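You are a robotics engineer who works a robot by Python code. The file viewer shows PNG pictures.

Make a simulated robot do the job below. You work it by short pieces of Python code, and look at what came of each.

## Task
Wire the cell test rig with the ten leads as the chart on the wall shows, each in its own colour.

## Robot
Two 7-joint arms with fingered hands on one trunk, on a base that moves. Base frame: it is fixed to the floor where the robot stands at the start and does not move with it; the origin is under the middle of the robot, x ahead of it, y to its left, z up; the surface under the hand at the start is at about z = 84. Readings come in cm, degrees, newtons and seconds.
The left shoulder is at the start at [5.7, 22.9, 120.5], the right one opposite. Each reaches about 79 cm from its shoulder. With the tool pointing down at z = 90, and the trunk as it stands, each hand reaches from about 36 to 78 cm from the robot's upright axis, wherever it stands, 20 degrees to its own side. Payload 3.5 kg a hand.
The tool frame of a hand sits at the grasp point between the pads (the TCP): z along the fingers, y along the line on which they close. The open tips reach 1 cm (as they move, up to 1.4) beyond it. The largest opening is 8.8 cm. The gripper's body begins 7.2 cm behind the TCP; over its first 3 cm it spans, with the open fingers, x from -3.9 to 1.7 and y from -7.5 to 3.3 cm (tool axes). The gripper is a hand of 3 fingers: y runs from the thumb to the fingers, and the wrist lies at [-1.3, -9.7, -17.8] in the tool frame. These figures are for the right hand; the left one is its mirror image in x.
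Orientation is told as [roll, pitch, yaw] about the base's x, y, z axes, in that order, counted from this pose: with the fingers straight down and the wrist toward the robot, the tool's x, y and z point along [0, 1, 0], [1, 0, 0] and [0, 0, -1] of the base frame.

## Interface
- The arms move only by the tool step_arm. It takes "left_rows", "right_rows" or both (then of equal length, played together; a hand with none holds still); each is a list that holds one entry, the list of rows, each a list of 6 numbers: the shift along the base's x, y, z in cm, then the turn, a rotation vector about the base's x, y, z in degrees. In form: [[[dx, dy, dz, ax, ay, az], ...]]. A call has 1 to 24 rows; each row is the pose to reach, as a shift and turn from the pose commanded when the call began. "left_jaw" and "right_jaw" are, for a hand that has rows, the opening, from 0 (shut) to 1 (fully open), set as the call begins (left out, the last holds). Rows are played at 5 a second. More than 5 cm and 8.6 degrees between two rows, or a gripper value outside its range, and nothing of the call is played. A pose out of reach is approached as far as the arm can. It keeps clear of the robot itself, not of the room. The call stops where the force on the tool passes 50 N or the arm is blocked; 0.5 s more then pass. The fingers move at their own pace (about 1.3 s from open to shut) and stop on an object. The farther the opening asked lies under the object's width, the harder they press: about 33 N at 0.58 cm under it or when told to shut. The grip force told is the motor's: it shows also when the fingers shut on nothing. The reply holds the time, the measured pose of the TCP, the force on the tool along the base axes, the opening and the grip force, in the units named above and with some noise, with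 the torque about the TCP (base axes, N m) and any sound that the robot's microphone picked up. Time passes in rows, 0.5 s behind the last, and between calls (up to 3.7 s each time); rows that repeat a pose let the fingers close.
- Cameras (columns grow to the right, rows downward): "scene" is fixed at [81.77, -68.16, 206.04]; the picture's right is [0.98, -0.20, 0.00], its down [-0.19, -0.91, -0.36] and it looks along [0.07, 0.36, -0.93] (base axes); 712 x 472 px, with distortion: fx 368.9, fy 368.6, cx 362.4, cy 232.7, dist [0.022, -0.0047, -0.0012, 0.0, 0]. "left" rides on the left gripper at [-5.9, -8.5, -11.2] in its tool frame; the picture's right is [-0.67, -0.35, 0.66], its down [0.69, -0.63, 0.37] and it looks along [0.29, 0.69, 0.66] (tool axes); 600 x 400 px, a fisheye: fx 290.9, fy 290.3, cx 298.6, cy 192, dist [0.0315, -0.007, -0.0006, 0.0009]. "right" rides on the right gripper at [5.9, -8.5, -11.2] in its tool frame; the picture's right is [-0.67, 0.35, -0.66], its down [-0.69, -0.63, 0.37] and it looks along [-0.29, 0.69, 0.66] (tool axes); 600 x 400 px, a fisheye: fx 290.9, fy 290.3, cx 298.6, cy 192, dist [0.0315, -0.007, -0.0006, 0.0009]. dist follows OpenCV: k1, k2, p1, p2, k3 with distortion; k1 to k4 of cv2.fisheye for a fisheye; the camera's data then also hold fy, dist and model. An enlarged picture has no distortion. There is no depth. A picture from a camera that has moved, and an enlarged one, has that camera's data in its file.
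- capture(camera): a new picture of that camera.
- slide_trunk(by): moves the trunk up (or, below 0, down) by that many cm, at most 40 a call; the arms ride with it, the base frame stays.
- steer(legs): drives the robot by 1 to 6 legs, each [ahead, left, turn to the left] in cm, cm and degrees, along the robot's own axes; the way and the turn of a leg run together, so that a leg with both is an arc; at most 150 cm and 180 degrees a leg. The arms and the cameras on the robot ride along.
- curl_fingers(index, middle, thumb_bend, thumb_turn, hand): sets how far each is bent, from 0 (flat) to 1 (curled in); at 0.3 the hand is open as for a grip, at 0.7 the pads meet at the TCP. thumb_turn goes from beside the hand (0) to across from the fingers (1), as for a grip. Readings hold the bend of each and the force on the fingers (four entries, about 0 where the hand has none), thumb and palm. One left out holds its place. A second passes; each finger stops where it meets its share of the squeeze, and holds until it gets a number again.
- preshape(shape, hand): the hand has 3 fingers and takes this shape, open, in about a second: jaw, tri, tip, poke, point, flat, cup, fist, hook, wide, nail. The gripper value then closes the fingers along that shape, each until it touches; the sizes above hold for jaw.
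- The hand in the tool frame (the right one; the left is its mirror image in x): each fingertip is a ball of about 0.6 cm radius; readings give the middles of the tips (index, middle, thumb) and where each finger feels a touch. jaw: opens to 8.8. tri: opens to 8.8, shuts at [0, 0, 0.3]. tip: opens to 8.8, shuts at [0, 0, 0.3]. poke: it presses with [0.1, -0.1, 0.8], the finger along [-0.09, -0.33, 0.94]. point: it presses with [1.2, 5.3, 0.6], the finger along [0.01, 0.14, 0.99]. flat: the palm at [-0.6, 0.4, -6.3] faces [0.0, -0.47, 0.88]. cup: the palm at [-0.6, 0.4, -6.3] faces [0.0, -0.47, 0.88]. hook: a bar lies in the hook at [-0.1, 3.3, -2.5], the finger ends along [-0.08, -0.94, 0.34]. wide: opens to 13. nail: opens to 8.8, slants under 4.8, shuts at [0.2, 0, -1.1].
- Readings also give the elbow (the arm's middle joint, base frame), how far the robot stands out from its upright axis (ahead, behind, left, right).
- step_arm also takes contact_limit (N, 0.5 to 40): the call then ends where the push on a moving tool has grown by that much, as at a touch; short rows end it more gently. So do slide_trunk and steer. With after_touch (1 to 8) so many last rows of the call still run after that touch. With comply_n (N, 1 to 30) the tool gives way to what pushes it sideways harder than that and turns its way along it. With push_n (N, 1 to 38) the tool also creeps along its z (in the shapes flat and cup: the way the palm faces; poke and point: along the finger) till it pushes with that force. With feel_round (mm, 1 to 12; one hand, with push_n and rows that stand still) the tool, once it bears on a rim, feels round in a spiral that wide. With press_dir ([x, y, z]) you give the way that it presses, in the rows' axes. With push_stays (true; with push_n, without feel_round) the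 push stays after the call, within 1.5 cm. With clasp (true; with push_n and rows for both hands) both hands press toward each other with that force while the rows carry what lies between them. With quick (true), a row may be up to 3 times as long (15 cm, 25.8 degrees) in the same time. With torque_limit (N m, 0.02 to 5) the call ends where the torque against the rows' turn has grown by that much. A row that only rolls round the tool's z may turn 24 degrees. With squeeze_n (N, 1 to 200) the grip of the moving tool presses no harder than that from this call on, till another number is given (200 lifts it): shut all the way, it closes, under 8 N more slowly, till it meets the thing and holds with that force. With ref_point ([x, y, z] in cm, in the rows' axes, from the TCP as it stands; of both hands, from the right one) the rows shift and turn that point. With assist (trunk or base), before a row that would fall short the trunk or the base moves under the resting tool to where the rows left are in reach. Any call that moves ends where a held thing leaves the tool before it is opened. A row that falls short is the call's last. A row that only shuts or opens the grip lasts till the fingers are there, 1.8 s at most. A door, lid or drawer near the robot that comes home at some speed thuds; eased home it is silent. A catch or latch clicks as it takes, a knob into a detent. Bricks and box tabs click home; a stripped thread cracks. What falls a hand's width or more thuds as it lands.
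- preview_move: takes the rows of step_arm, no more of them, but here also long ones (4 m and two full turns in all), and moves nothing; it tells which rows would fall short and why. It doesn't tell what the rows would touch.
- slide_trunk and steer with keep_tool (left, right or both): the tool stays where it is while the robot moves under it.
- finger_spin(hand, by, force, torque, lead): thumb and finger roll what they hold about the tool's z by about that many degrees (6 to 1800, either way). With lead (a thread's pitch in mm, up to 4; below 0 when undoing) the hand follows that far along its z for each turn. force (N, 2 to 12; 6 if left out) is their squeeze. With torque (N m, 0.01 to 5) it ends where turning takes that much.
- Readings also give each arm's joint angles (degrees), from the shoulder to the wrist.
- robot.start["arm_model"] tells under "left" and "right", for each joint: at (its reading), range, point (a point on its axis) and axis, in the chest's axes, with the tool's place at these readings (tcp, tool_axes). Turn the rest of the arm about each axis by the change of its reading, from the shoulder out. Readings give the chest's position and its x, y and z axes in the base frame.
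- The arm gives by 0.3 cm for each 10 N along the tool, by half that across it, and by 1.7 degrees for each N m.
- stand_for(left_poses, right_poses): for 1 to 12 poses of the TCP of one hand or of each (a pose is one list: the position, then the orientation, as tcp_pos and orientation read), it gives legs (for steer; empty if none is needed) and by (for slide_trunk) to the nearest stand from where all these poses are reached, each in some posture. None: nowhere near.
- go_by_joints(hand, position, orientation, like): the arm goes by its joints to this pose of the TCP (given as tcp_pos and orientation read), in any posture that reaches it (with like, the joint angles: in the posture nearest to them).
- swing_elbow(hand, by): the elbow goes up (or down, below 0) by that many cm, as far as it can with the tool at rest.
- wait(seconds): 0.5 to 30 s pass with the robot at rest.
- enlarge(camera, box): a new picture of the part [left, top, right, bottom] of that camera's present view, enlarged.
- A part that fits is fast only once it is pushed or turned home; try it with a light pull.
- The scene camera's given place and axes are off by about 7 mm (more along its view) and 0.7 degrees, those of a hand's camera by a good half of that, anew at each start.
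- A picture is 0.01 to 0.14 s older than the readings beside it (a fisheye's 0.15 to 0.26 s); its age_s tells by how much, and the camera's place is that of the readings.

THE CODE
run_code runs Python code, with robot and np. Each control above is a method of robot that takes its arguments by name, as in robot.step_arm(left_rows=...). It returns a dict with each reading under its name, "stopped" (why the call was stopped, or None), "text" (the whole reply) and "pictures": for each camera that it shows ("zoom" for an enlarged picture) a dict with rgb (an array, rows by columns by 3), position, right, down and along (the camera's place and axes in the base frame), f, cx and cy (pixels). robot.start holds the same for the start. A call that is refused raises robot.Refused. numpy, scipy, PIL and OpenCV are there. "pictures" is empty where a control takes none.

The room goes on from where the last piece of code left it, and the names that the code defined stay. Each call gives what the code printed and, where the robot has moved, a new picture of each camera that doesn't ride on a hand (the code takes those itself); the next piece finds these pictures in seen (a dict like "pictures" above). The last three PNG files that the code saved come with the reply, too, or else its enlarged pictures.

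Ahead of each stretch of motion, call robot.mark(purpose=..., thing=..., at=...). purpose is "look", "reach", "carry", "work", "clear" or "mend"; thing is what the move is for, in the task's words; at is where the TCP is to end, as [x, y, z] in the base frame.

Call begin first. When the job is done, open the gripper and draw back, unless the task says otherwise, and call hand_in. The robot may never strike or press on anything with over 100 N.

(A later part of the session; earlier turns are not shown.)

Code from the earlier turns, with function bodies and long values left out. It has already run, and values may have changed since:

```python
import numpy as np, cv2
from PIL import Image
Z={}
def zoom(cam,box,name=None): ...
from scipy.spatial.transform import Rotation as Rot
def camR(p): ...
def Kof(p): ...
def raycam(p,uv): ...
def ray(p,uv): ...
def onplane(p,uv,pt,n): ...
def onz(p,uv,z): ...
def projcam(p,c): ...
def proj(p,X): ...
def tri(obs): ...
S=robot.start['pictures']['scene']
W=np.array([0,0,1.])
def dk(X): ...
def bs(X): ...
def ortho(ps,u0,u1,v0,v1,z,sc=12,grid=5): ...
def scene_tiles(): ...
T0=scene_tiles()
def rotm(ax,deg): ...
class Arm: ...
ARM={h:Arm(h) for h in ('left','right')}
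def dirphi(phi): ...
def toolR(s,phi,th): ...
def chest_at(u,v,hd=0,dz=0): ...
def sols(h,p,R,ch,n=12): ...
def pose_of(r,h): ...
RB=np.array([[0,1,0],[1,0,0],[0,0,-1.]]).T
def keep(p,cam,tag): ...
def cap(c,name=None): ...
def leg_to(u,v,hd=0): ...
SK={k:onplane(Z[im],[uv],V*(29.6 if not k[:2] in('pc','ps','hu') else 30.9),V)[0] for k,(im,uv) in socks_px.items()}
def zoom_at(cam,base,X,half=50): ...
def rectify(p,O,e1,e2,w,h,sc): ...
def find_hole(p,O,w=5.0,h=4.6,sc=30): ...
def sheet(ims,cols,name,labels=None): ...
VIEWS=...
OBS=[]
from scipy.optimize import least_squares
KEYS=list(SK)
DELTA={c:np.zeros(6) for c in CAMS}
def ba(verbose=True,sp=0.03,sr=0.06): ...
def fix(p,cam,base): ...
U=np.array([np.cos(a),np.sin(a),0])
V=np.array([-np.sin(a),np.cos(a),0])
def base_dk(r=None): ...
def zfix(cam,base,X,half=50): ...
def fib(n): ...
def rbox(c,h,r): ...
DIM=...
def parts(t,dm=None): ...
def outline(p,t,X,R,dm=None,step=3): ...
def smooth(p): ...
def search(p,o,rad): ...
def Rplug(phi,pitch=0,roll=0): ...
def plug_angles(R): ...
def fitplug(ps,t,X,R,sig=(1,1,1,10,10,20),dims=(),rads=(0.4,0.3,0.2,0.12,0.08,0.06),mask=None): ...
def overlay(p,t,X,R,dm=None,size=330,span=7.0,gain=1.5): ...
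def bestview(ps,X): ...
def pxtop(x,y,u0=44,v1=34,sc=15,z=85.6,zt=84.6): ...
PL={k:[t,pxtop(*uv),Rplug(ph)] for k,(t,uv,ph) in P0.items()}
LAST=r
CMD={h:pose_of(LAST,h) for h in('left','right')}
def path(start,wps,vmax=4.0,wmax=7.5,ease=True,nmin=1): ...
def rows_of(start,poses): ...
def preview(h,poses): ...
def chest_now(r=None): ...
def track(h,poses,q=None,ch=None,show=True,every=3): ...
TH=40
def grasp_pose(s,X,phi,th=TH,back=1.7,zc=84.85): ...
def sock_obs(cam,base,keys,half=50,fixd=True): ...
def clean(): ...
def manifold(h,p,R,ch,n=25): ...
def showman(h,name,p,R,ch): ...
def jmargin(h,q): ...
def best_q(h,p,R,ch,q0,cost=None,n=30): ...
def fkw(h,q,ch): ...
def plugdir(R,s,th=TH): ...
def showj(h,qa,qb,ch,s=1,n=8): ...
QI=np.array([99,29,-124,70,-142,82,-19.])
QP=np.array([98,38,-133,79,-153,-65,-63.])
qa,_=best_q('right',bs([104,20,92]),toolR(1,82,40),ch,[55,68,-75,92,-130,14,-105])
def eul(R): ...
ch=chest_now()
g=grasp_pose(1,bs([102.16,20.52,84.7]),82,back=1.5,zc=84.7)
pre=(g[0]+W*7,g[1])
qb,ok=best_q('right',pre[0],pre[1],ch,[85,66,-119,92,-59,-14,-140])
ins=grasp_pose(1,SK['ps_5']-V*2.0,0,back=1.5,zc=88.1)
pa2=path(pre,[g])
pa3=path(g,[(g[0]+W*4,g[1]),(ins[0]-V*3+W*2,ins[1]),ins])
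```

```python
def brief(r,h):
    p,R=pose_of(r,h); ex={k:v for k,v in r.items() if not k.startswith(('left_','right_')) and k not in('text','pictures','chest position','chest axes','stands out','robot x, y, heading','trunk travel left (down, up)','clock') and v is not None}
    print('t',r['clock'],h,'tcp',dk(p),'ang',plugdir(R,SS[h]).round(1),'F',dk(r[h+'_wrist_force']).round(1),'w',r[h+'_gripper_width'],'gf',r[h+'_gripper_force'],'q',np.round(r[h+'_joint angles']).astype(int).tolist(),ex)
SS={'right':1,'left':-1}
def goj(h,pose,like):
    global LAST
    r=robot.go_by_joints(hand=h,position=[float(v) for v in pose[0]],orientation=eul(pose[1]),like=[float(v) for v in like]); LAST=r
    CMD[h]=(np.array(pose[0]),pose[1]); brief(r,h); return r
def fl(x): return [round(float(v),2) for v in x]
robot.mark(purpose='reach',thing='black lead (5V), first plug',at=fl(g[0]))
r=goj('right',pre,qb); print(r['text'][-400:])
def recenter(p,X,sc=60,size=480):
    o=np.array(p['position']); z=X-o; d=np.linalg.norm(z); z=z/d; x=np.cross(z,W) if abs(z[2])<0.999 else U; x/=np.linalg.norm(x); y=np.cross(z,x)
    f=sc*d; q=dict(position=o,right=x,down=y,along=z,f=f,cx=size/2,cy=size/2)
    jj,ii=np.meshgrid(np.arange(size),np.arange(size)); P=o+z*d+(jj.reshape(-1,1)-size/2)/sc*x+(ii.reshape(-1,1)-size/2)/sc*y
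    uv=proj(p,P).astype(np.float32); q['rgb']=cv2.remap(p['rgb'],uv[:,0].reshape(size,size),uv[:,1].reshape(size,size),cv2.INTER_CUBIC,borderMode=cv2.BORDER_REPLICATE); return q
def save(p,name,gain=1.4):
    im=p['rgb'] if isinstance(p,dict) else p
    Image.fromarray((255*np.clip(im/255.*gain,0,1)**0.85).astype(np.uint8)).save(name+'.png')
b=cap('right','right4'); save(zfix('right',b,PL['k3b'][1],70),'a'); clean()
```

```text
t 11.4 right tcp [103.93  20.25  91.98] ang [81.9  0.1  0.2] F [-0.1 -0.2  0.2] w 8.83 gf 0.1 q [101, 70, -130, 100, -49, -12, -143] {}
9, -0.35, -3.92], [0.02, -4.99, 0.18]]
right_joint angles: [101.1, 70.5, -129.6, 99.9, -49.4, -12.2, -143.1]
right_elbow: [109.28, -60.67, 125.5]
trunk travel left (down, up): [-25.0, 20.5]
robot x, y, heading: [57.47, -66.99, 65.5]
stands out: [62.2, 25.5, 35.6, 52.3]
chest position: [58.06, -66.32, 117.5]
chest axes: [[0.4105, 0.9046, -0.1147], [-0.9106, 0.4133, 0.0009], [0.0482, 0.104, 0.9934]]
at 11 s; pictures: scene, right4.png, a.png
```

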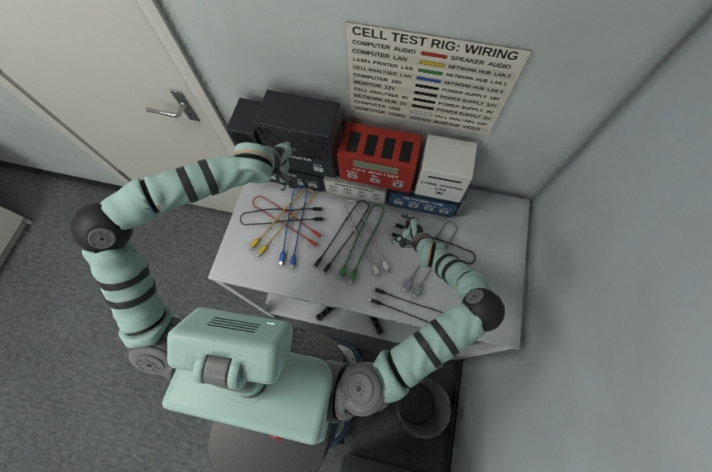

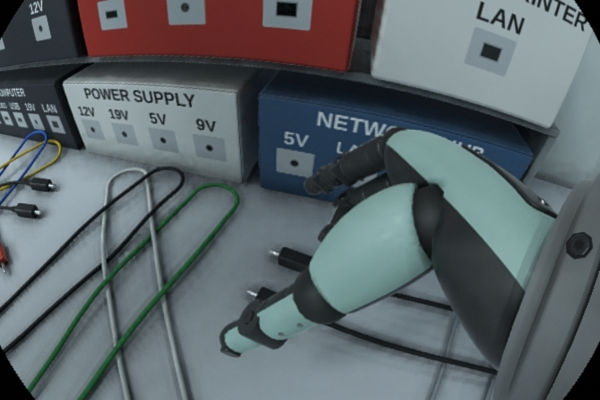

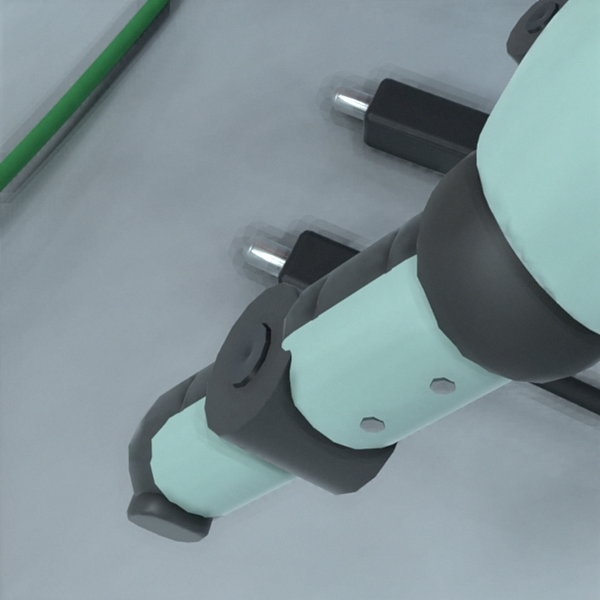

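```python
def detect(cam,base,keys=None,half=50,cfix=None):
    out=[]
    bf=fix(base,cam,base)
    for k in keys or KEYS:
        d=SK[k]-bf['position']
        if d@bf['along']<=0 or abs(d@V)/np.linalg.norm(d)<0.18: continue
        uv=proj(bf,SK[k])[0]
        if not(4<uv[0]<596 and 4<uv[1]<396): continue
        hf=int(np.clip(290*2.6/np.linalg.norm(d),50,100))
        p=fix(zoom_at(cam,base,SK[k],hf),cam,base); res,im=find_hole(p,SK[k],w=4.0,h=3.6)
        if res and np.linalg.norm(res[0]-SK[k])<1.2 and abs(res[1]-SZ[k][0])<0.2 and abs(res[2]-SZ[k][1])<0.2:
            dd=res[0]-bf['position']; dd/=np.linalg.norm(dd)
            dn=Rot.from_rotvec(np.radians(DELTA[cam][3:])).inv().apply(camR(base)@dd)
            out.append(dict(cam=cam,k=k,d=dn,size=res[1:],err=dk(res[0]-SK[k]),im=im))
    return out
SZ={k:np.median([o['size'][:2] for o in OBS if o['k']==k],axis=0) for k in KEYS}
def addview(cam,base,tag,verbose=True):
    ob=detect(cam,base)
    if len(ob)>=2:
        VIEWS[(cam,tag)]=base
        for o in ob: o['tag']=tag; OBS.append(o)
    if verbose: print([(o['k'],o['err'][[0,2]].round(2).tolist()) for o in ob])
    return ob
addview('right',Z['right4'],'4'); addview('left',cap('left'),'4',False)
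ba(2,sp=0.08,sr=0.08); clean()
```

```text
[('mon_12', [-0.42, 0.1]), ('pc_video', [-0.67, -0.02]), ('pc_usb', [-0.58, -0.02]), ('pc_19', [-0.49, -0.02]), ('pc_lan', [-0.44, -0.01]), ('ca_usb', [-0.29, 0.12]), ('ca_9', [-0.21, 0.11]), ('ca_lan', [-0.14, 0.11]), ('ps_12', [-0.34, 0.0]), ('ps_19', [-0.29, 0.02]), ('ps_5', [-0.23, 0.03]), ('ps_9', [-0.19, 0.03]), ('hub_5', [-0.13, 0.03]), ('lp_lan', [-0.07, 0.13])]
rms 0.24834398294942833 worst [('right', 'mid', 'lp_lan', np.float64(0.7)), ('right', '2', 'spk_audio', np.float64(0.6)), ('left', '2', 'lp_lan', np.float64(0.6)), ('right', 'start', 'spk_audio', np.float64(0.5))]
scene [0.036, 0.343, -0.698, 0.09, -0.056, 0.81] [0.22 0.22 0.25 0.1  0.09 0.08]
left [-0.071, -0.203, -0.056, -0.093, -0.449, 0.061] [0.12 0.11 0.13 0.1  0.09 0.08]
right [0.362, 0.022, 0.695, -0.312, 0.057, 0.023] [0.12 0.1  0.13 0.08 0.09 0.08]
spk_audio [ 51.04  31.47 100.76] [0.08 0.08 0.14]
mon_video [ 62.11  31.44 100.8 ] [0.08 0.09 0.15]
mon_12 [ 74.15  31.44 100.77] [0.08 0.08 0.14]
pc_audio [49.53 31.46 88.24] [0.08 0.08 0.14]
pc_video [54.75 31.47 88.22] [0.08 0.08 0.14]
pc_usb [59.97 31.46 88.22] [0.08 0.08 0.13]
pc_19 [65.19 31.46 88.22] [0.08 0.08 0.14]
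pc_lan [70.41 31.46 88.21] [0.08 0.08 0.14]
ca_usb [ 85.69  31.43 100.76] [0.09 0.08 0.14]
ca_9 [ 93.22  31.43 100.76] [0.09 0.09 0.14]
ca_lan [100.74  31.42 100.76] [0.1  0.09 0.14]
ps_12 [78.35 31.45 88.21] [0.09 0.08 0.14]
ps_19 [83.57 31.44 88.21] [0.09 0.09 0.14]
ps_5 [88.79 31.44 88.21] [0.09 0.09 0.14]
ps_9 [94.01 31.44 88.2 ] [0.09 0.09 0.14]
hub_5 [102.04  31.43  88.2 ] [0.1  0.1  0.15]
hub_1 [107.46  31.42  88.22] [0.11 0.11 0.16]
hub_2 [112.88  31.42  88.23] [0.12 0.11 0.16]
hub_3 [118.3   31.41  88.22] [0.13 0.11 0.17]
lp_lan [114.29  31.42 100.76] [0.12 0.1  0.15]
('right', 'start') [ 0.    0.03 -0.05 -0.02 -0.01 -0.01]
('left', 'start') [ 0.04 -0.03  0.07 -0.01  0.01  0.  ]
('right', 'mid') [ 0.02  0.04  0.03  0.03 -0.05  0.04]
('left', 'mid') [ 0.01  0.03  0.02 -0.02 -0.02  0.03]
('right', '2') [-0.03 -0.04 -0.04 -0.01  0.01 -0.08]
('left', '2') [-0.02  0.02 -0.07  0.04  0.02 -0.04]
('right', '4') [ 0.02 -0.02  0.1  -0.02  0.05  0.04]
('left', '4') [-0.03 -0.04 -0.04 -0.01 -0.03  0.02]
at 11 s; pictures: 165_zoom.png, 166_zoom.png, 167_zoom.png
```

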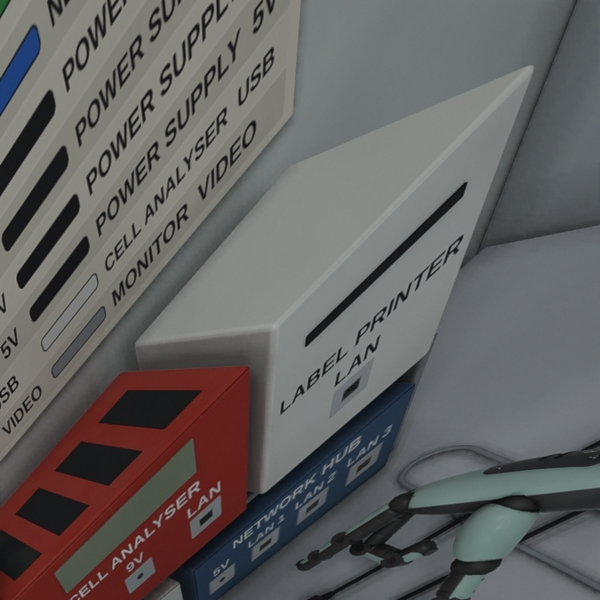

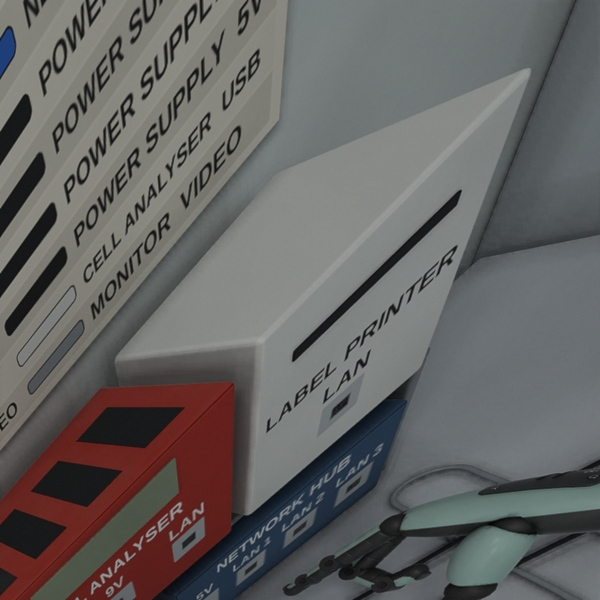

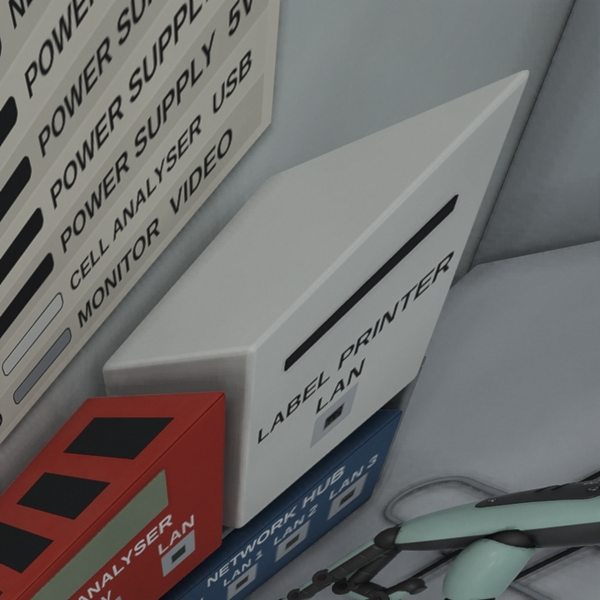

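```python
def locate(cam,base,ob,sp=0.08,sr=0.08):
    R=camR(base); P=np.array(base['position']); d0=DELTA[cam]
    def f(x):
        dd=d0+x; res=[x/np.array([sp]*3+[sr]*3)]
        for o in ob:
            c=R@(SK[o['k']]-P)-dd[:3]; n=np.linalg.norm(c); res.append((c/n-Rot.from_rotvec(np.radians(dd[3:])).apply(o['d']))/(0.0003+0.008/n))
        return np.concatenate(res)
    s=least_squares(f,np.zeros(6),loss='soft_l1',f_scale=2.) if ob else None
    dd=d0+(s.x if ob else 0); Q=R.T@Rot.from_rotvec(np.radians(dd[3:])).as_matrix()@R
    return dict(cam=cam,base=base,Q=Q,pos=P+R.T@dd[:3],x=dd-d0,n=len(ob),res=(np.abs(s.fun[6:]).max() if ob else 0))
def fixv(p,vw):
    q={k:v for k,v in p.items() if k!='_sm'}; q['position']=vw['pos']; q['right'],q['down'],q['along']=camR(p)@vw['Q'].T; return q
def vzoom(vw,X,span=4.0,sc=60,size=480):
    d=np.linalg.norm(X-vw['pos']); p=fixv(zoom_at(vw['cam'],vw['base'],X,int(np.clip(291*span/d*1.15,50,150))),vw); return recenter(p,X,sc,size)
def szoom(X,sc=25,size=220): return recenter(fix(zoom_at('scene',S,X),'scene',S),X,sc,size)
T0f=[fix(p,'scene',S) for p in T0]
vw=locate('right',Z['right4'],[o for o in OBS if o['cam']=='right' and o['tag']=='4']); print(vw['x'],vw['res'])
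DIM['dc']=[2.9,1.3,1.05,0.95,0.55,0.55,1.05,0.38,0.25]
ims=[]
for k in('k3b','k3a'):
    t,X,R=PL[k]; X=X.copy(); X[2]=84.2+0.53
    p1=recenter(bestview(T0f,X),X-R[:,0],25,220)
    X,R,dm,q=fitplug([p1],t,X,R,sig=(1,1,0.02,2,1,20)); print(k,dk(X),plug_angles(R),q); PL[k]=[t,X,R]
    p2=vzoom(vw,X-R[:,0])
    ims+=[overlay(p1,t,X,R,size=420),overlay(p2,t,X,R,size=420)]
sheet(ims,2,'fit'); clean()
```

```text
[ 0.02 -0.02  0.1  -0.02  0.05  0.04] 0.1550358655287073
k3b [102.15  20.62  84.73] [80.03 -0.02 -1.43] 0.4326241134751773
k3a [102.78  24.37  84.73] [80.59 -0.03 -1.17] 0.4859154929577465
at 11 s; pictures: fit.png
```

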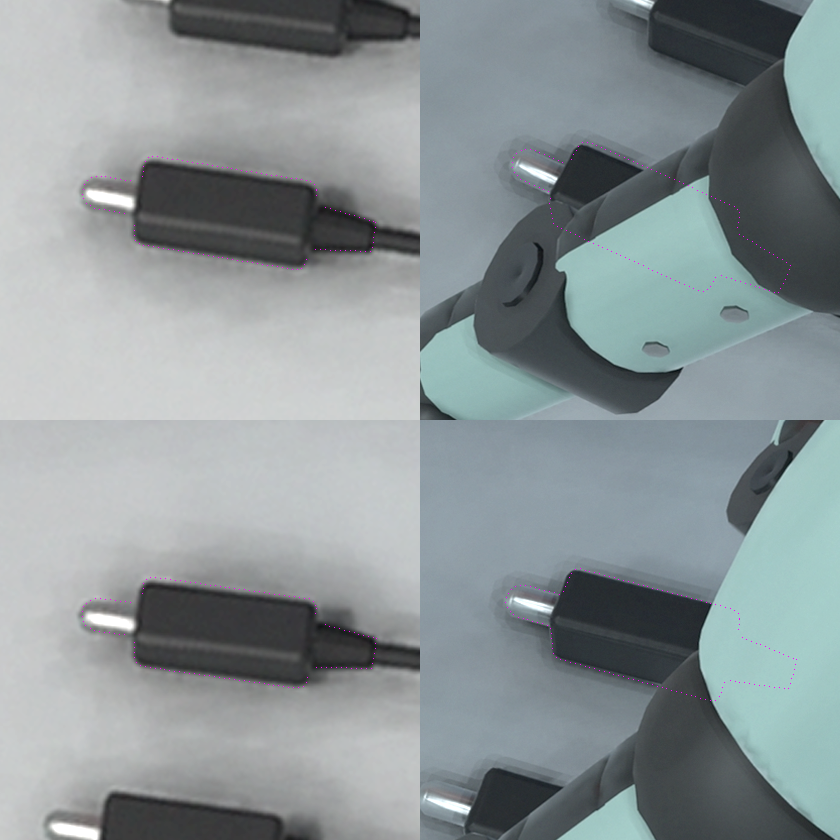

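```python
DIM['dc']=[2.88,1.1,1.1,0.95,0.52,0.52,1.05,0.36,0.25]
LOG=[]
def run(h,poses,jaw=None,quiet=False,**kw):
    global LAST
    chunks=[poses] if len(poses)<=24 else [poses[i:i+int(np.ceil(len(poses)/np.ceil(len(poses)/24)))] for i in range(0,len(poses),int(np.ceil(len(poses)/np.ceil(len(poses)/24))))]
    for c in chunks:
        a={h+'_rows':[rows_of(CMD[h],c)]}
        if jaw is not None: a[h+'_jaw']=float(np.clip(jaw/8.8,0,1))
        r=robot.step_arm(**a,**kw); LAST=r; LOG.append({k:v for k,v in r.items() if k!='pictures'})
        pm,Rm=pose_of(r,h); err=np.linalg.norm(pm-c[-1][0]); ang=np.degrees(Rot.from_matrix(Rm@c[-1][1].T).magnitude())
        bad=bool(r['stopped']) or err>0.7 or ang>2.5
        if bad or 'push_n' in kw or 'comply_n' in kw: CMD[h]=(pm,Rm if ang>0.6 else c[-1][1])
        else: CMD[h]=c[-1]
        if not quiet or bad: brief(r,h)
        if bad: print('  !! stopped/off',r['stopped'],round(err,2),round(ang,1)); break
    return r
t,X,R=PL['k3b']
g=grasp_pose(1,X,80.3,back=1.5,zc=84.8)
ps=path(CMD['right'],[(g[0]+W*4,g[1]),(g[0]+W*0.8,g[1])],vmax=0.6,ease=False)
ps+=[(g[0]+W*z,g[1]) for z in np.arange(0.7,-0.45,-0.1)]
print(len(ps))
r=run('right',ps,jaw=2.5,contact_limit=2.5); print(r['right_fingertips'],r['right_finger forces'],[ (k,v) for k,v in r.items() if 'touch' in k]); print(dk(g[0]))
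b=cap('right','right5'); vw=locate('right',b,detect('right',b)); print(vw['x'],vw['n'])
p2=vzoom(vw,X-R[:,0]); sheet([overlay(p2,t,X,R,size=560)],1,'fit'); clean()
```

```text
23
t 16.4 right tcp [103.81  20.41  85.01] ang [80.3  0.3  0.2] F [-0.8  0.1  0. ] w 2.66 gf 0.0 q [90, 64, -127, 93, -49, -19, -140] {'stopped': "stopped in row 21 (right hand): the force on the tool changed by as much as was asked; the commanded pose now lies on the row's line, as far along as the tool got", "right joints allow a turn about the tool's z of": [30.0, -10.0], 'stopped in row 21 (right hand)': "the force on the tool changed by as much as was asked; the commanded pose now lies on the row's line, as far along as the tool got"}
  !! stopped/off stopped in row 21 (right hand): the force on the tool changed by as much as was asked; the commanded pose now lies on the row's line, as far along as the tool got 0.4 0.4
[[-0.04, 1.84, 0.27], [-0.69, -0.35, -3.92], [0.01, -1.88, 0.15]] [0.2, 0.0, 0.0, 0.0, 0.1, 0.0] []
[103.81  20.34  85.01]
[-0.05 -0.07  0.09  0.02 -0.03  0.02] 10
at 16 s; pictures: scene, right5.png, fit.png
```

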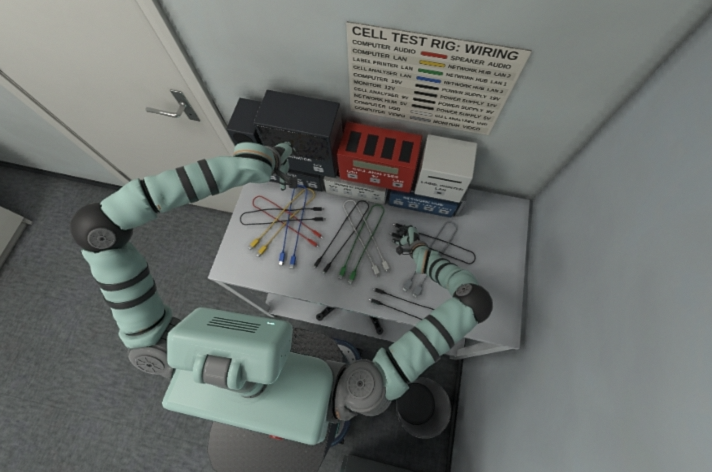

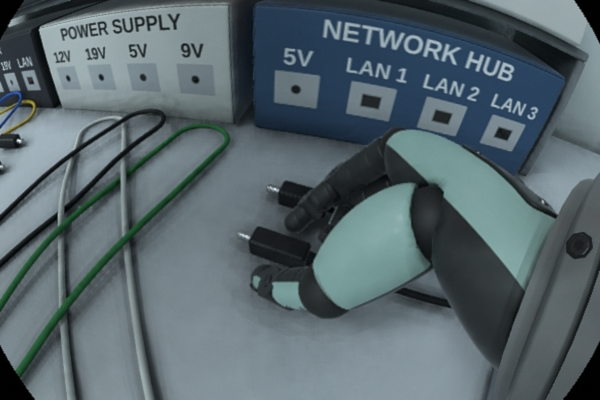

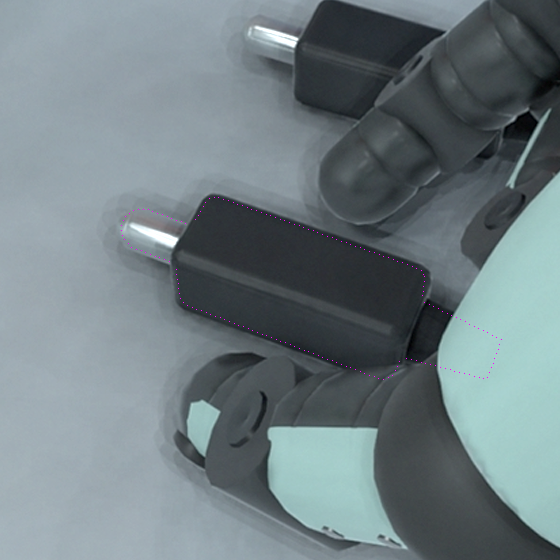

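```python
CMD['right']=(g[0].copy(),g[1])
r=run('right',[(g[0]+W*0.03,g[1])],jaw=0); print(r['right_fingertips'],r['right_finger forces'],r['right_bend']); print(r['text'][-900:])
b=cap('right','right5'); vw=locate('right',b,detect('right',b)); print(vw['x'],vw['n'])
p2=vzoom(vw,X-R[:,0]); sheet([overlay(p2,t,X,R,size=560)],1,'fit'); clean()
```

```text
t 17.3 right tcp [103.82  20.36  85.02] ang [80.3  0.3  0.2] F [ 0.8 -0.1  0.9] w 1.07 gf 0.3 q [90, 64, -127, 93, -49, -20, -140] {"right joints allow a turn about the tool's z of": [30.0, -10.0]}
[[0.04, 0.96, 0.43], [-0.69, -0.35, -3.92], [0.0, -1.32, 0.22]] [0.7, 0.0, 0.0, 0.0, 1.1, 0.0] [0.65, 0.93, 0.64, 1.0]
ft_elbow: [41.17, -34.27, 144.56]
right_tcp_pos: [102.69, -25.46, 85.02]
right_orientation: [40.3, 0.2, 55.3]
right_wrist_force: [0.7, -0.4, 0.9]
right_moment: [0.01, 0.02, -0.01]
right_gripper_width: 1.07
right_gripper_force: 0.3
right_shape: tip
right_bend: [0.65, 0.93, 0.64, 1.0]
right_finger forces: [0.7, 0.0, 0.0, 0.0, 1.1, 0.0]
right_fingertips: [[0.04, 0.96, 0.43], [-0.69, -0.35, -3.92], [0.0, -1.32, 0.22]]
right_touch: [[0.2, 0.5, 0.26], -, [-0.23, -1.04, 0.64]]
right_joint angles: [90.5, 63.9, -127.1, 93.2, -48.8, -19.6, -140.5]
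right_elbow: [108.93, -58.38, 120.74]
right joints allow a turn about the tool's z of: [30.0, -10.0]
trunk travel left (down, up): [-25.0, 20.4]
robot x, y, heading: [57.47, -66.99, 65.5]
stands out: [59.7, 25.5, 35.6, 51.1]
chest position: [58.07, -66.32, 117.5]
chest axes: [[0.4105, 0.9046, -0.1148], [-0.9106, 0.4133, 0.0009], [0.0483, 0.1041, 0.9934]]
[-0.05 -0.09  0.01  0.02 -0.02 -0.02] 10
at 17 s; pictures: scene, right5.png, fit.png
```

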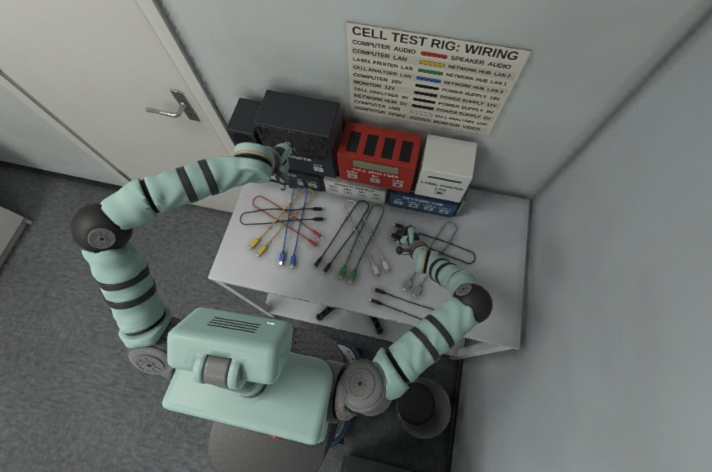

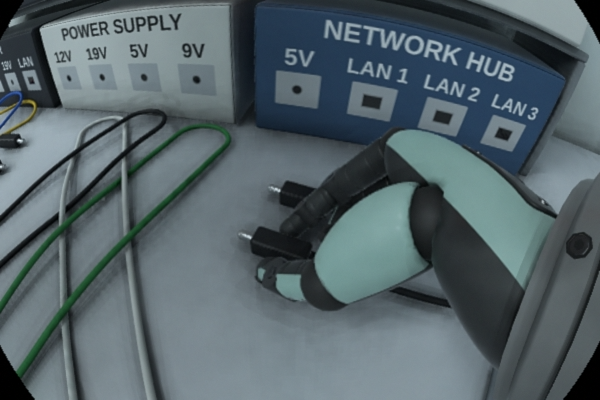

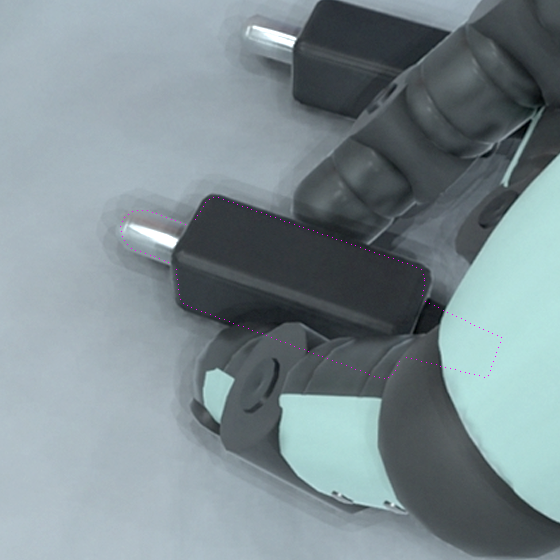

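```python
robot.mark(purpose='carry',thing='black lead, first plug to POWER SUPPLY 5V',at=fl(SK['ps_5']-V*1.7))
ps=[(g[0]+W*z,g[1]) for z in(0.03,0.05,0.3,1.0,2.0,3.0,3.5)]
r=run('right',ps); print(r['right_fingertips'],r['right_finger forces'],r.get('right_touch'))
b=cap('right','right5'); vw=locate('right',b,detect('right',b)); print(vw['x'],vw['n'])
p2=vzoom(vw,X-R[:,0]+W*3.47); sheet([overlay(p2,t,X+W*3.47,R,size=560)],1,'fit'); clean()
```

```text
t 19.1 right tcp [103.91  20.33  88.52] ang [80.2  0.1  0.2] F [-0.6 -0.4  1.2] w 0.85 gf 15.1 q [97, 67, -130, 98, -46, -18, -143] {"right joints allow a turn about the tool's z of": [20.0, -10.0]}
[[0.46, 0.64, 0.25], [-0.63, -0.21, -4.88], [-0.02, -1.11, 0.19]] [13.4, 0.1, 0.0, 0.0, 13.4, 0.0] [[0.38, 0.48, 0.35], None, [0.0, -0.7, 0.16]]
[-0.15  0.09  0.21 -0.06  0.03 -0.  ] 8
at 19 s; pictures: scene, right5.png, fit.png
```

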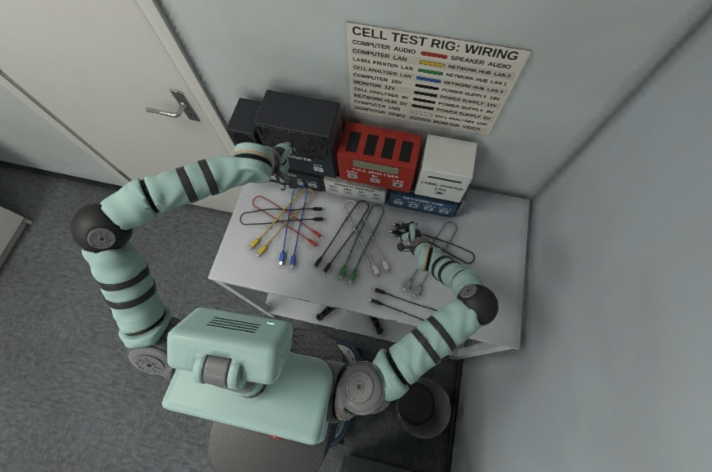

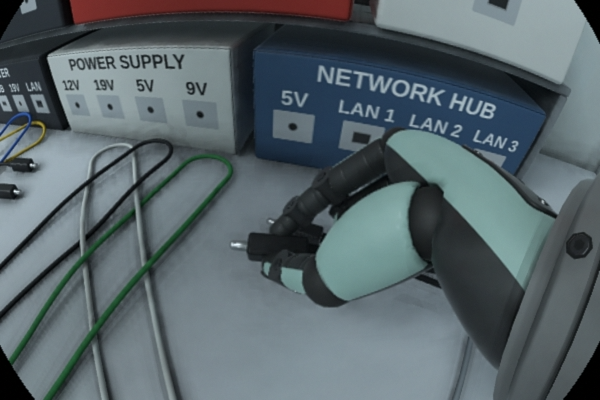

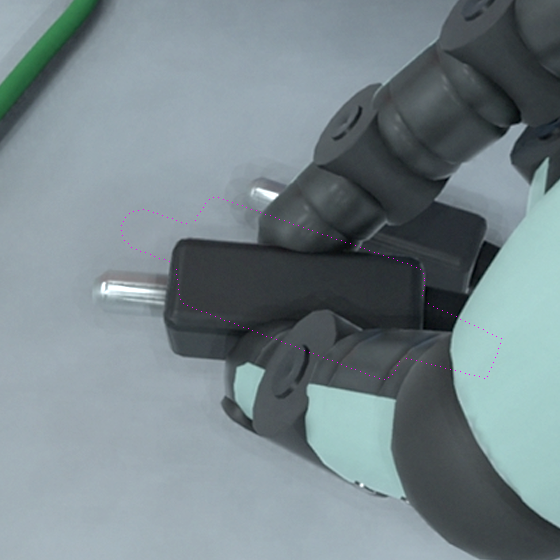

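```python
def fmask(h,r,tp,vw):
    p,Rt=tp; ft=np.array(r[h+'_fingertips']); s=SS[h]
    th=[(ft[2],0.68),(ft[2]+[0,-0.8,-1.3],0.85),(ft[2]+[0,-1.7,-2.8],1.1),(np.array([0,-3.5,-4.5]),1.6),(np.array([0,-3.5,-6.5]),1.6)]
    ix=[(ft[0],0.62),(ft[0]+[0.1*s,1.0,-1.3],0.7),(ft[0]+[0.2*s,1.8,-3],0.8)]
    def m(pic,o):
        ok=np.ones(len(o),bool)
        for chain in(th,ix):
            for (a,ra),(b,rb) in zip(chain[:-1],chain[1:]):
                for f in np.linspace(0,1,4):
                    c=p+Rt@(a*(1-f)+b*f); uv=proj(pic,c)[0]; rad=(ra*(1-f)+rb*f)*pic['f']/((c-pic['position'])@pic['along'])
                    ok&=np.hypot(o[:,4]-uv[0],o[:,5]-uv[1])>rad
        return ok
    return m
def align(a,b):
    a=a/np.linalg.norm(a); b=b/np.linalg.norm(b); v=np.cross(a,b); n=np.linalg.norm(v)
    return np.eye(3) if n<1e-9 else rotm(v/n,np.degrees(np.arctan2(n,a@b)))
tp=CMD['right']; ft=np.array(r['right_fingertips']); pc=tp[0]+tp[1]@((ft[0]+ft[2])/2); pl=tp[1]@(ft[0]-ft[2])
Ri=align(-R[:,1],pl)@R; Xi=pc+Ri[:,0]*1.5; print(plug_angles(Ri))
mk=fmask('right',r,tp,vw)
bl=cap('left'); vl=locate('left',bl,detect('left',bl))
p3=vzoom(vl,Xi-Ri[:,0],sc=35,size=300); p4=szoom(Xi-Ri[:,0]); p2=vzoom(vw,Xi-Ri[:,0])
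X1,R1,dm,q=fitplug([p2],t,Xi,Ri,sig=(.3,.1,.2,15,10,10),mask=mk,rads=(0.4,0.3,0.2,0.15,0.1,0.07,0.05)); print(dk(X1),plug_angles(R1),q,(X1-pc)@R1)
sheet([overlay(p,t,X1,R1,size=460) for p in(p2,p3,p4)],3,'fit'); clean()
```

```text
[93.2  -1.15 -8.32]
[102.1   19.93  88.11] [94.22 -5.82  2.41] 0.6538461538461539 [ 1.41  0.12 -0.24]
at 19 s; pictures: fit.png
```

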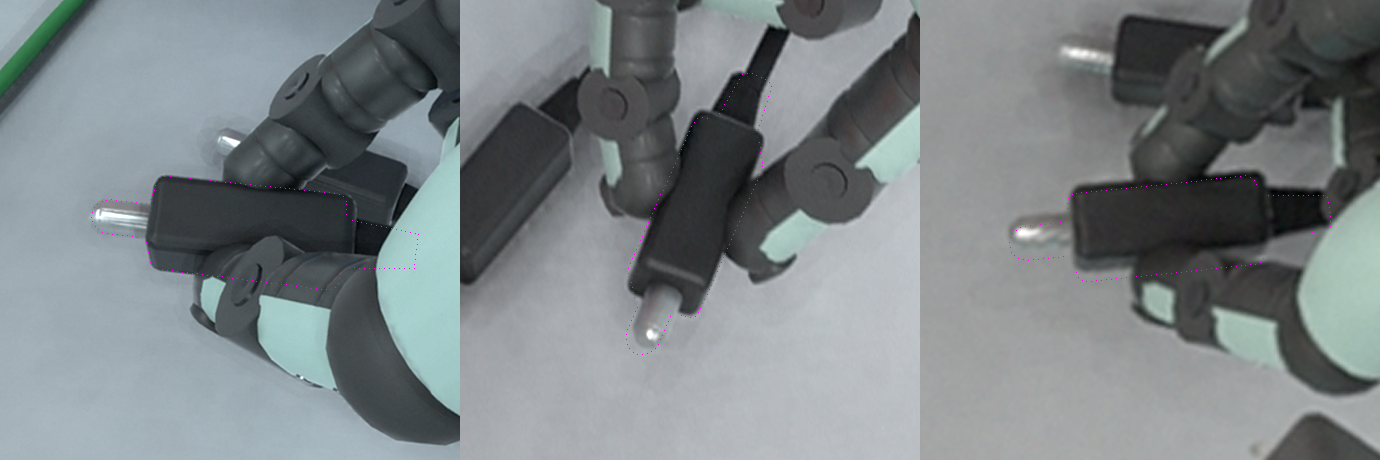

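```python
X1,R1,dm,q=fitplug([p2,p3,p4],t,X1,R1,sig=(.3,.3,.3,15,10,10),mask=mk,rads=(0.3,0.2,0.15,0.1,0.07,0.05)); print(dk(X1),plug_angles(R1),q,(X1-pc)@R1)
X2,R2,dm,q=fitplug([p2,p3,p4],t,X1,R1,sig=(.3,.3,.3,15,10,10),mask=mk,dims=[0,1,2,3,4,6,7,8],rads=(0.1,0.07,0.05)); print(dk(X2),plug_angles(R2),q,dm)
sheet([overlay(p,t,X2,R2,dm,size=460) for p in(p2,p3,p4)],3,'fit')
INH=(tp[1].T@(X1-tp[0]),tp[1].T@R1); print(INH)
def tool_for(X,R,inh=None):
    xi,Ri=inh or INH; Rt=R@Ri.T; return X-Rt@xi,Rt
Rg=Rplug(0,0,plug_angles(R1)[2])
pre=tool_for(SK['ps_5']-V*2.5,Rg); print(dk(pre[0]),plugdir(pre[1],1),'cam',dk(pre[0]+pre[1]@[5.9,-8.5,-11.2]))
pa3=path(CMD['right'],[(pre[0]-V*4+W*2+U*2,pre[1]),pre]); print(len(pa3)); _=track('right',pa3); print(preview('right',pa3)['text'])
```

```text
[102.19  19.89  88.18] [97.23 -2.13 -3.74] 0.5070422535211268 [ 1.31  0.12 -0.25]
[102.12  19.88  88.16] [97.66 -1.35 -9.79] 0.6594982078853047 [2.96 1.17 1.11 0.87 0.53 0.52 1.03 0.4  0.26]
(array([ 0.95, -0.72,  1.24]), array([[ 0.71, -0.27,  0.65],
       [-0.29, -0.95, -0.07],
       [ 0.64, -0.14, -0.75]]))
[89.02 27.26 88.48] [-16.94   2.03   0.62] cam [ 80.11  26.71 100.84]
16
0 True [ 100.   64. -135.   99.  -35.  -23. -145.] elb [123.  -6. 125.] wr [113.   8. 102.]
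3 True [ 108.   55. -141.  109.   11.  -49. -151.] elb [118.  -4. 127.] wr [107.   5. 102.]
6 True [ 105.   48. -129.  110.   47.  -74. -148.] elb [115.  -2. 125.] wr [ 98.   5. 103.]
9 True [  99.   38. -115.   99.   76.  -98. -138.] elb [110.   0. 122.] wr [ 90.   7. 103.]
12 True [  97.   23. -108.   77.   99. -116. -126.] elb [103.   1. 118.] wr [ 81.  11. 103.]
15 True [  89.    3.  -99.   36.   94. -115. -142.] elb [ 94.  -2. 112.] wr [ 76.  18. 101.]
every row is in reach
right fingertips at the last pose, as now bent (base frame): [[93.1, -13.0, 88.6], [89.5, -15.7, 91.6], [91.5, -12.1, 88.3]]
at 19 s; pictures: scene, fit.png
```

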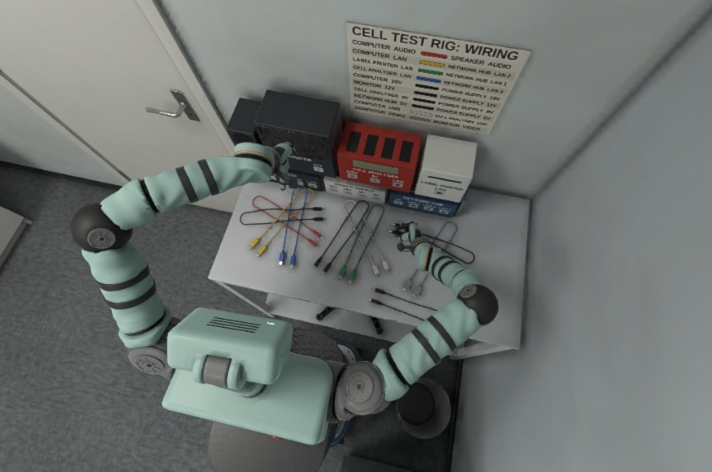

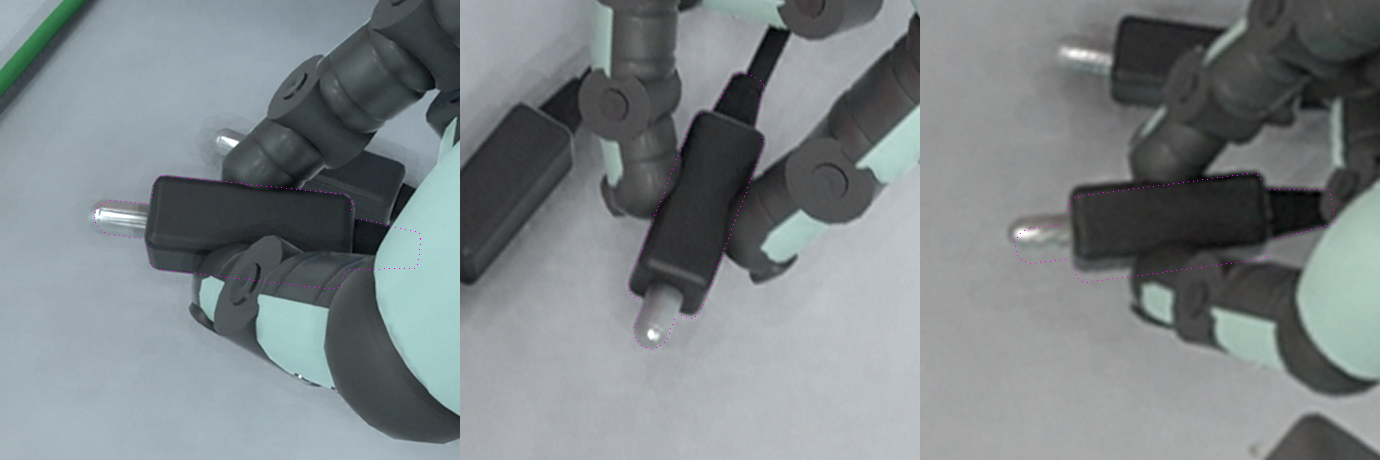

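```python
obr=detect('right',b); obl=detect('left',bl)
for ob,base,c in((obr,b,'right'),(obl,bl,'left')):
    v_=locate(c,base,ob); print(c,v_['x'],v_['res'])
    for o in ob:
        d=v_['Q']@camR(base).T@o['d']; tt=((SK[o['k']]-v_['pos'])@V)/(d@V); print('   ',o['k'],dk(v_['pos']+d*tt-SK[o['k']])*10)
print('cmd cam',dk(tp[0]+tp[1]@[5.9,-8.5,-11.2]),'read',dk(b['position']))
ps_=fix(zoom_at('scene',S,SK['hub_5']),'scene',S)
for k in('hub_5','hub_1','ps_9'):
    res,im=find_hole(ps_,SK[k]); print(k,res and dk(res[0]-SK[k])*10)
print({k:v for k,v in ps_.items() if k!='rgb'})
sheet([o['im'] for o in obr+obl],10,'fit',[o['k'] for o in obr+obl]); clean()
```

```text
right [-0.15  0.09  0.21 -0.06  0.03 -0.  ] 0.3439901085216204
    pc_usb [-0.13 -0.   -0.05]
    pc_19 [-0.03 -0.   -0.05]
    pc_lan [-0.03  0.    0.06]
    ps_12 [-0.07  0.    0.03]
    ps_19 [ 0.02 -0.   -0.  ]
    ps_5 [ 0.01 -0.    0.02]
    ps_9 [ 0.03 -0.    0.03]
    hub_5 [ 0.05 -0.   -0.  ]
left [-0.04 -0.01 -0.06 -0.02 -0.04  0.02] 0.5137109962683166
    mon_video [0.05 0.   0.1 ]
    mon_12 [-0.06 -0.   -0.18]
    pc_video [ 0.11 -0.    0.23]
    pc_usb [0.11 0.   0.09]
    pc_19 [ 0.04 -0.    0.2 ]
    pc_lan [-0.03 -0.   -0.23]
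    ca_usb [-0.03  0.   -0.03]
    ca_9 [-0.02  0.   -0.1 ]
    ca_lan [-0.03 -0.   -0.  ]
    ps_12 [0.03 0.   0.05]
    ps_19 [ 0.04  0.   -0.3 ]
    ps_5 [ 0.03 -0.    0.07]
    ps_9 [ 0.03 -0.    0.01]
    hub_5 [ 0.02  0.   -0.05]
    hub_1 [ 0.07 -0.   -0.18]
    hub_2 [-0.09  0.    0.15]
    hub_3 [-0.08  0.    0.08]
    lp_lan [-0.13  0.    0.21]
cmd cam [105.02  11.51 100.89] read [105.16  11.39 100.92]
hub_5 [-0.14  0.   -0.04]
hub_1 [-0.12  0.   -0.03]
ps_9 [-0.1   0.    0.12]
{'position': array([ 81.69, -68.73, 206.57]), 'right': array([ 0.98, -0.21, -0.01]), 'down': array([-0.2 , -0.91, -0.37]), 'along': array([ 0.07,  0.36, -0.93]), 'f': 2228.7, 'cx': 141.0, 'cy': 416.4, 'age_s': 0.057}
at 19 s; pictures: fit.png
```

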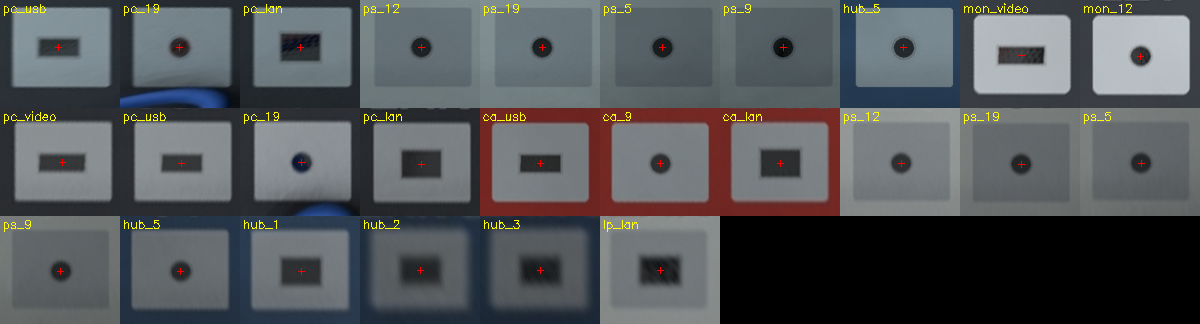

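```python
best=None
for ro in(-28,-18,-8,5):
  for dy in (0,-0.12):
    Ri=Rplug(96,-2,ro); Xa,Ra,dm,q=fitplug([p2,p3,p4],t,X1+Ri[:,1]*dy,Ri,sig=(.5,.5,.5,25,15,15),mask=mk,rads=(0.25,0.15,0.1,0.07,0.05)); print(ro,dy,dk(Xa),plug_angles(Ra),round(q,2))
    if best is None or q>best[0]: best=(q,Xa,Ra)
q,X1,R1=best
X2,R2,dm,q=fitplug([p2,p3,p4],t,X1,R1,sig=(.3,.3,.3,15,10,10),mask=mk,dims=[0,1,2,3,4,6,7,8],rads=(0.1,0.07,0.05)); print(dk(X2),plug_angles(R2),q,dm)
sheet([overlay(p,t,X2,R2,dm,size=500,span=5.5,gain=2.2) for p in(p2,p3,p4)],3,'fit')
```

```text
-28 0 [102.14  19.87  88.27] [ 97.52  -1.59 -15.93] 0.52
-28 -0.12 [102.14  19.87  88.27] [ 97.52  -1.57 -15.94] 0.52
-18 0 [102.14  19.87  88.27] [ 97.52  -1.58 -15.88] 0.52
-18 -0.12 [102.14  19.87  88.27] [ 97.52  -1.57 -15.89] 0.51
-8 0 [102.19  19.89  88.18] [97.26 -2.07 -3.82] 0.51
-8 -0.12 [102.19  19.89  88.18] [97.25 -2.07 -3.86] 0.51
5 0 [102.19  19.89  88.18] [97.26 -2.04 -3.75] 0.51
5 -0.12 [102.19  19.89  88.18] [97.26 -2.05 -3.76] 0.51
[102.12  19.88  88.17] [97.63 -1.53 -9.99] 0.6330935251798561 [2.96 1.17 1.11 0.87 0.53 0.52 1.01 0.39 0.27]
at 19 s; pictures: fit.png
```

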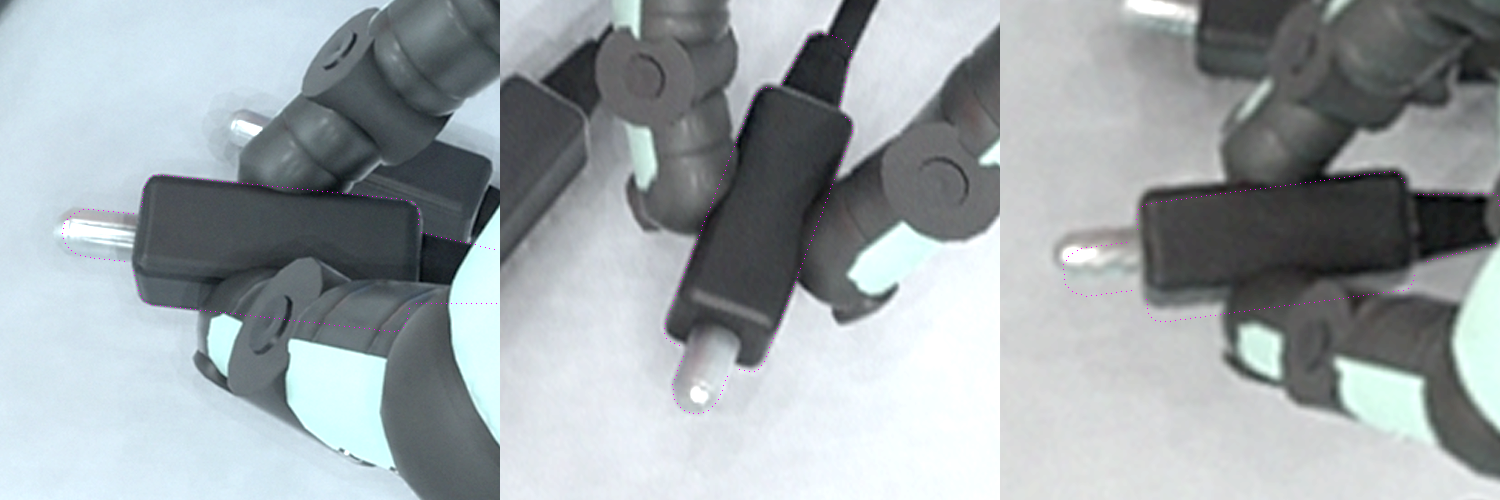

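```python
b=cap('right'); vw=locate('right',b,detect('right',b)); print(vw['x'],dk(b['position']))
bl=cap('left'); vl=locate('left',bl,detect('left',bl)); print(vl['x'])
c=X1-R1[:,0]; p2=vzoom(vw,c); p3=vzoom(vl,c,sc=35,size=300); p4=szoom(c)
for ps in([p2,p3,p4],[p3,p4],[p2,p4],[p2,p3]):
    X2,R2,dm,q=fitplug(ps,t,X1,R1,sig=(.5,.5,.5,25,15,15),mask=mk,rads=(0.3,0.25,0.15,0.1,0.07,0.05)); print(dk(X2),plug_angles(R2),q)
X2,R2,dm,q=fitplug([p2,p3,p4],t,X1,R1,sig=(.3,.3,.3,15,10,10),mask=mk,dims=[0,1,2,3,4,6,7,8],rads=(0.3,0.2,0.1,0.07,0.05)); print(dk(X2),plug_angles(R2),q,dm)
sheet([overlay(p,t,X2,R2,dm,size=500,span=5.5,gain=2.0) for p in(p2,p3,p4)],3,'fit'); clean()
```

```text
[-0.15  0.09  0.21 -0.06  0.03 -0.  ] [105.16  11.39 100.92]
[-0.04 -0.01 -0.06 -0.02 -0.03  0.02]
[102.14  19.87  88.27] [ 97.52  -1.46 -15.94] 0.5107142857142857
[102.17  19.84  88.5 ] [ 98.22   3.19 -13.91] 0.4527363184079602
[102.13  20.15  87.84] [92.75 -7.35 -2.06] 0.6184971098265896
[102.13  19.86  88.27] [ 97.59  -1.47 -15.92] 0.6243093922651933
[102.11  19.88  88.27] [ 97.6    0.16 -11.78] 0.6610169491525424 [2.96 1.17 0.99 0.94 0.   0.52 1.05 0.39 0.26]
at 19 s; pictures: fit.png
```

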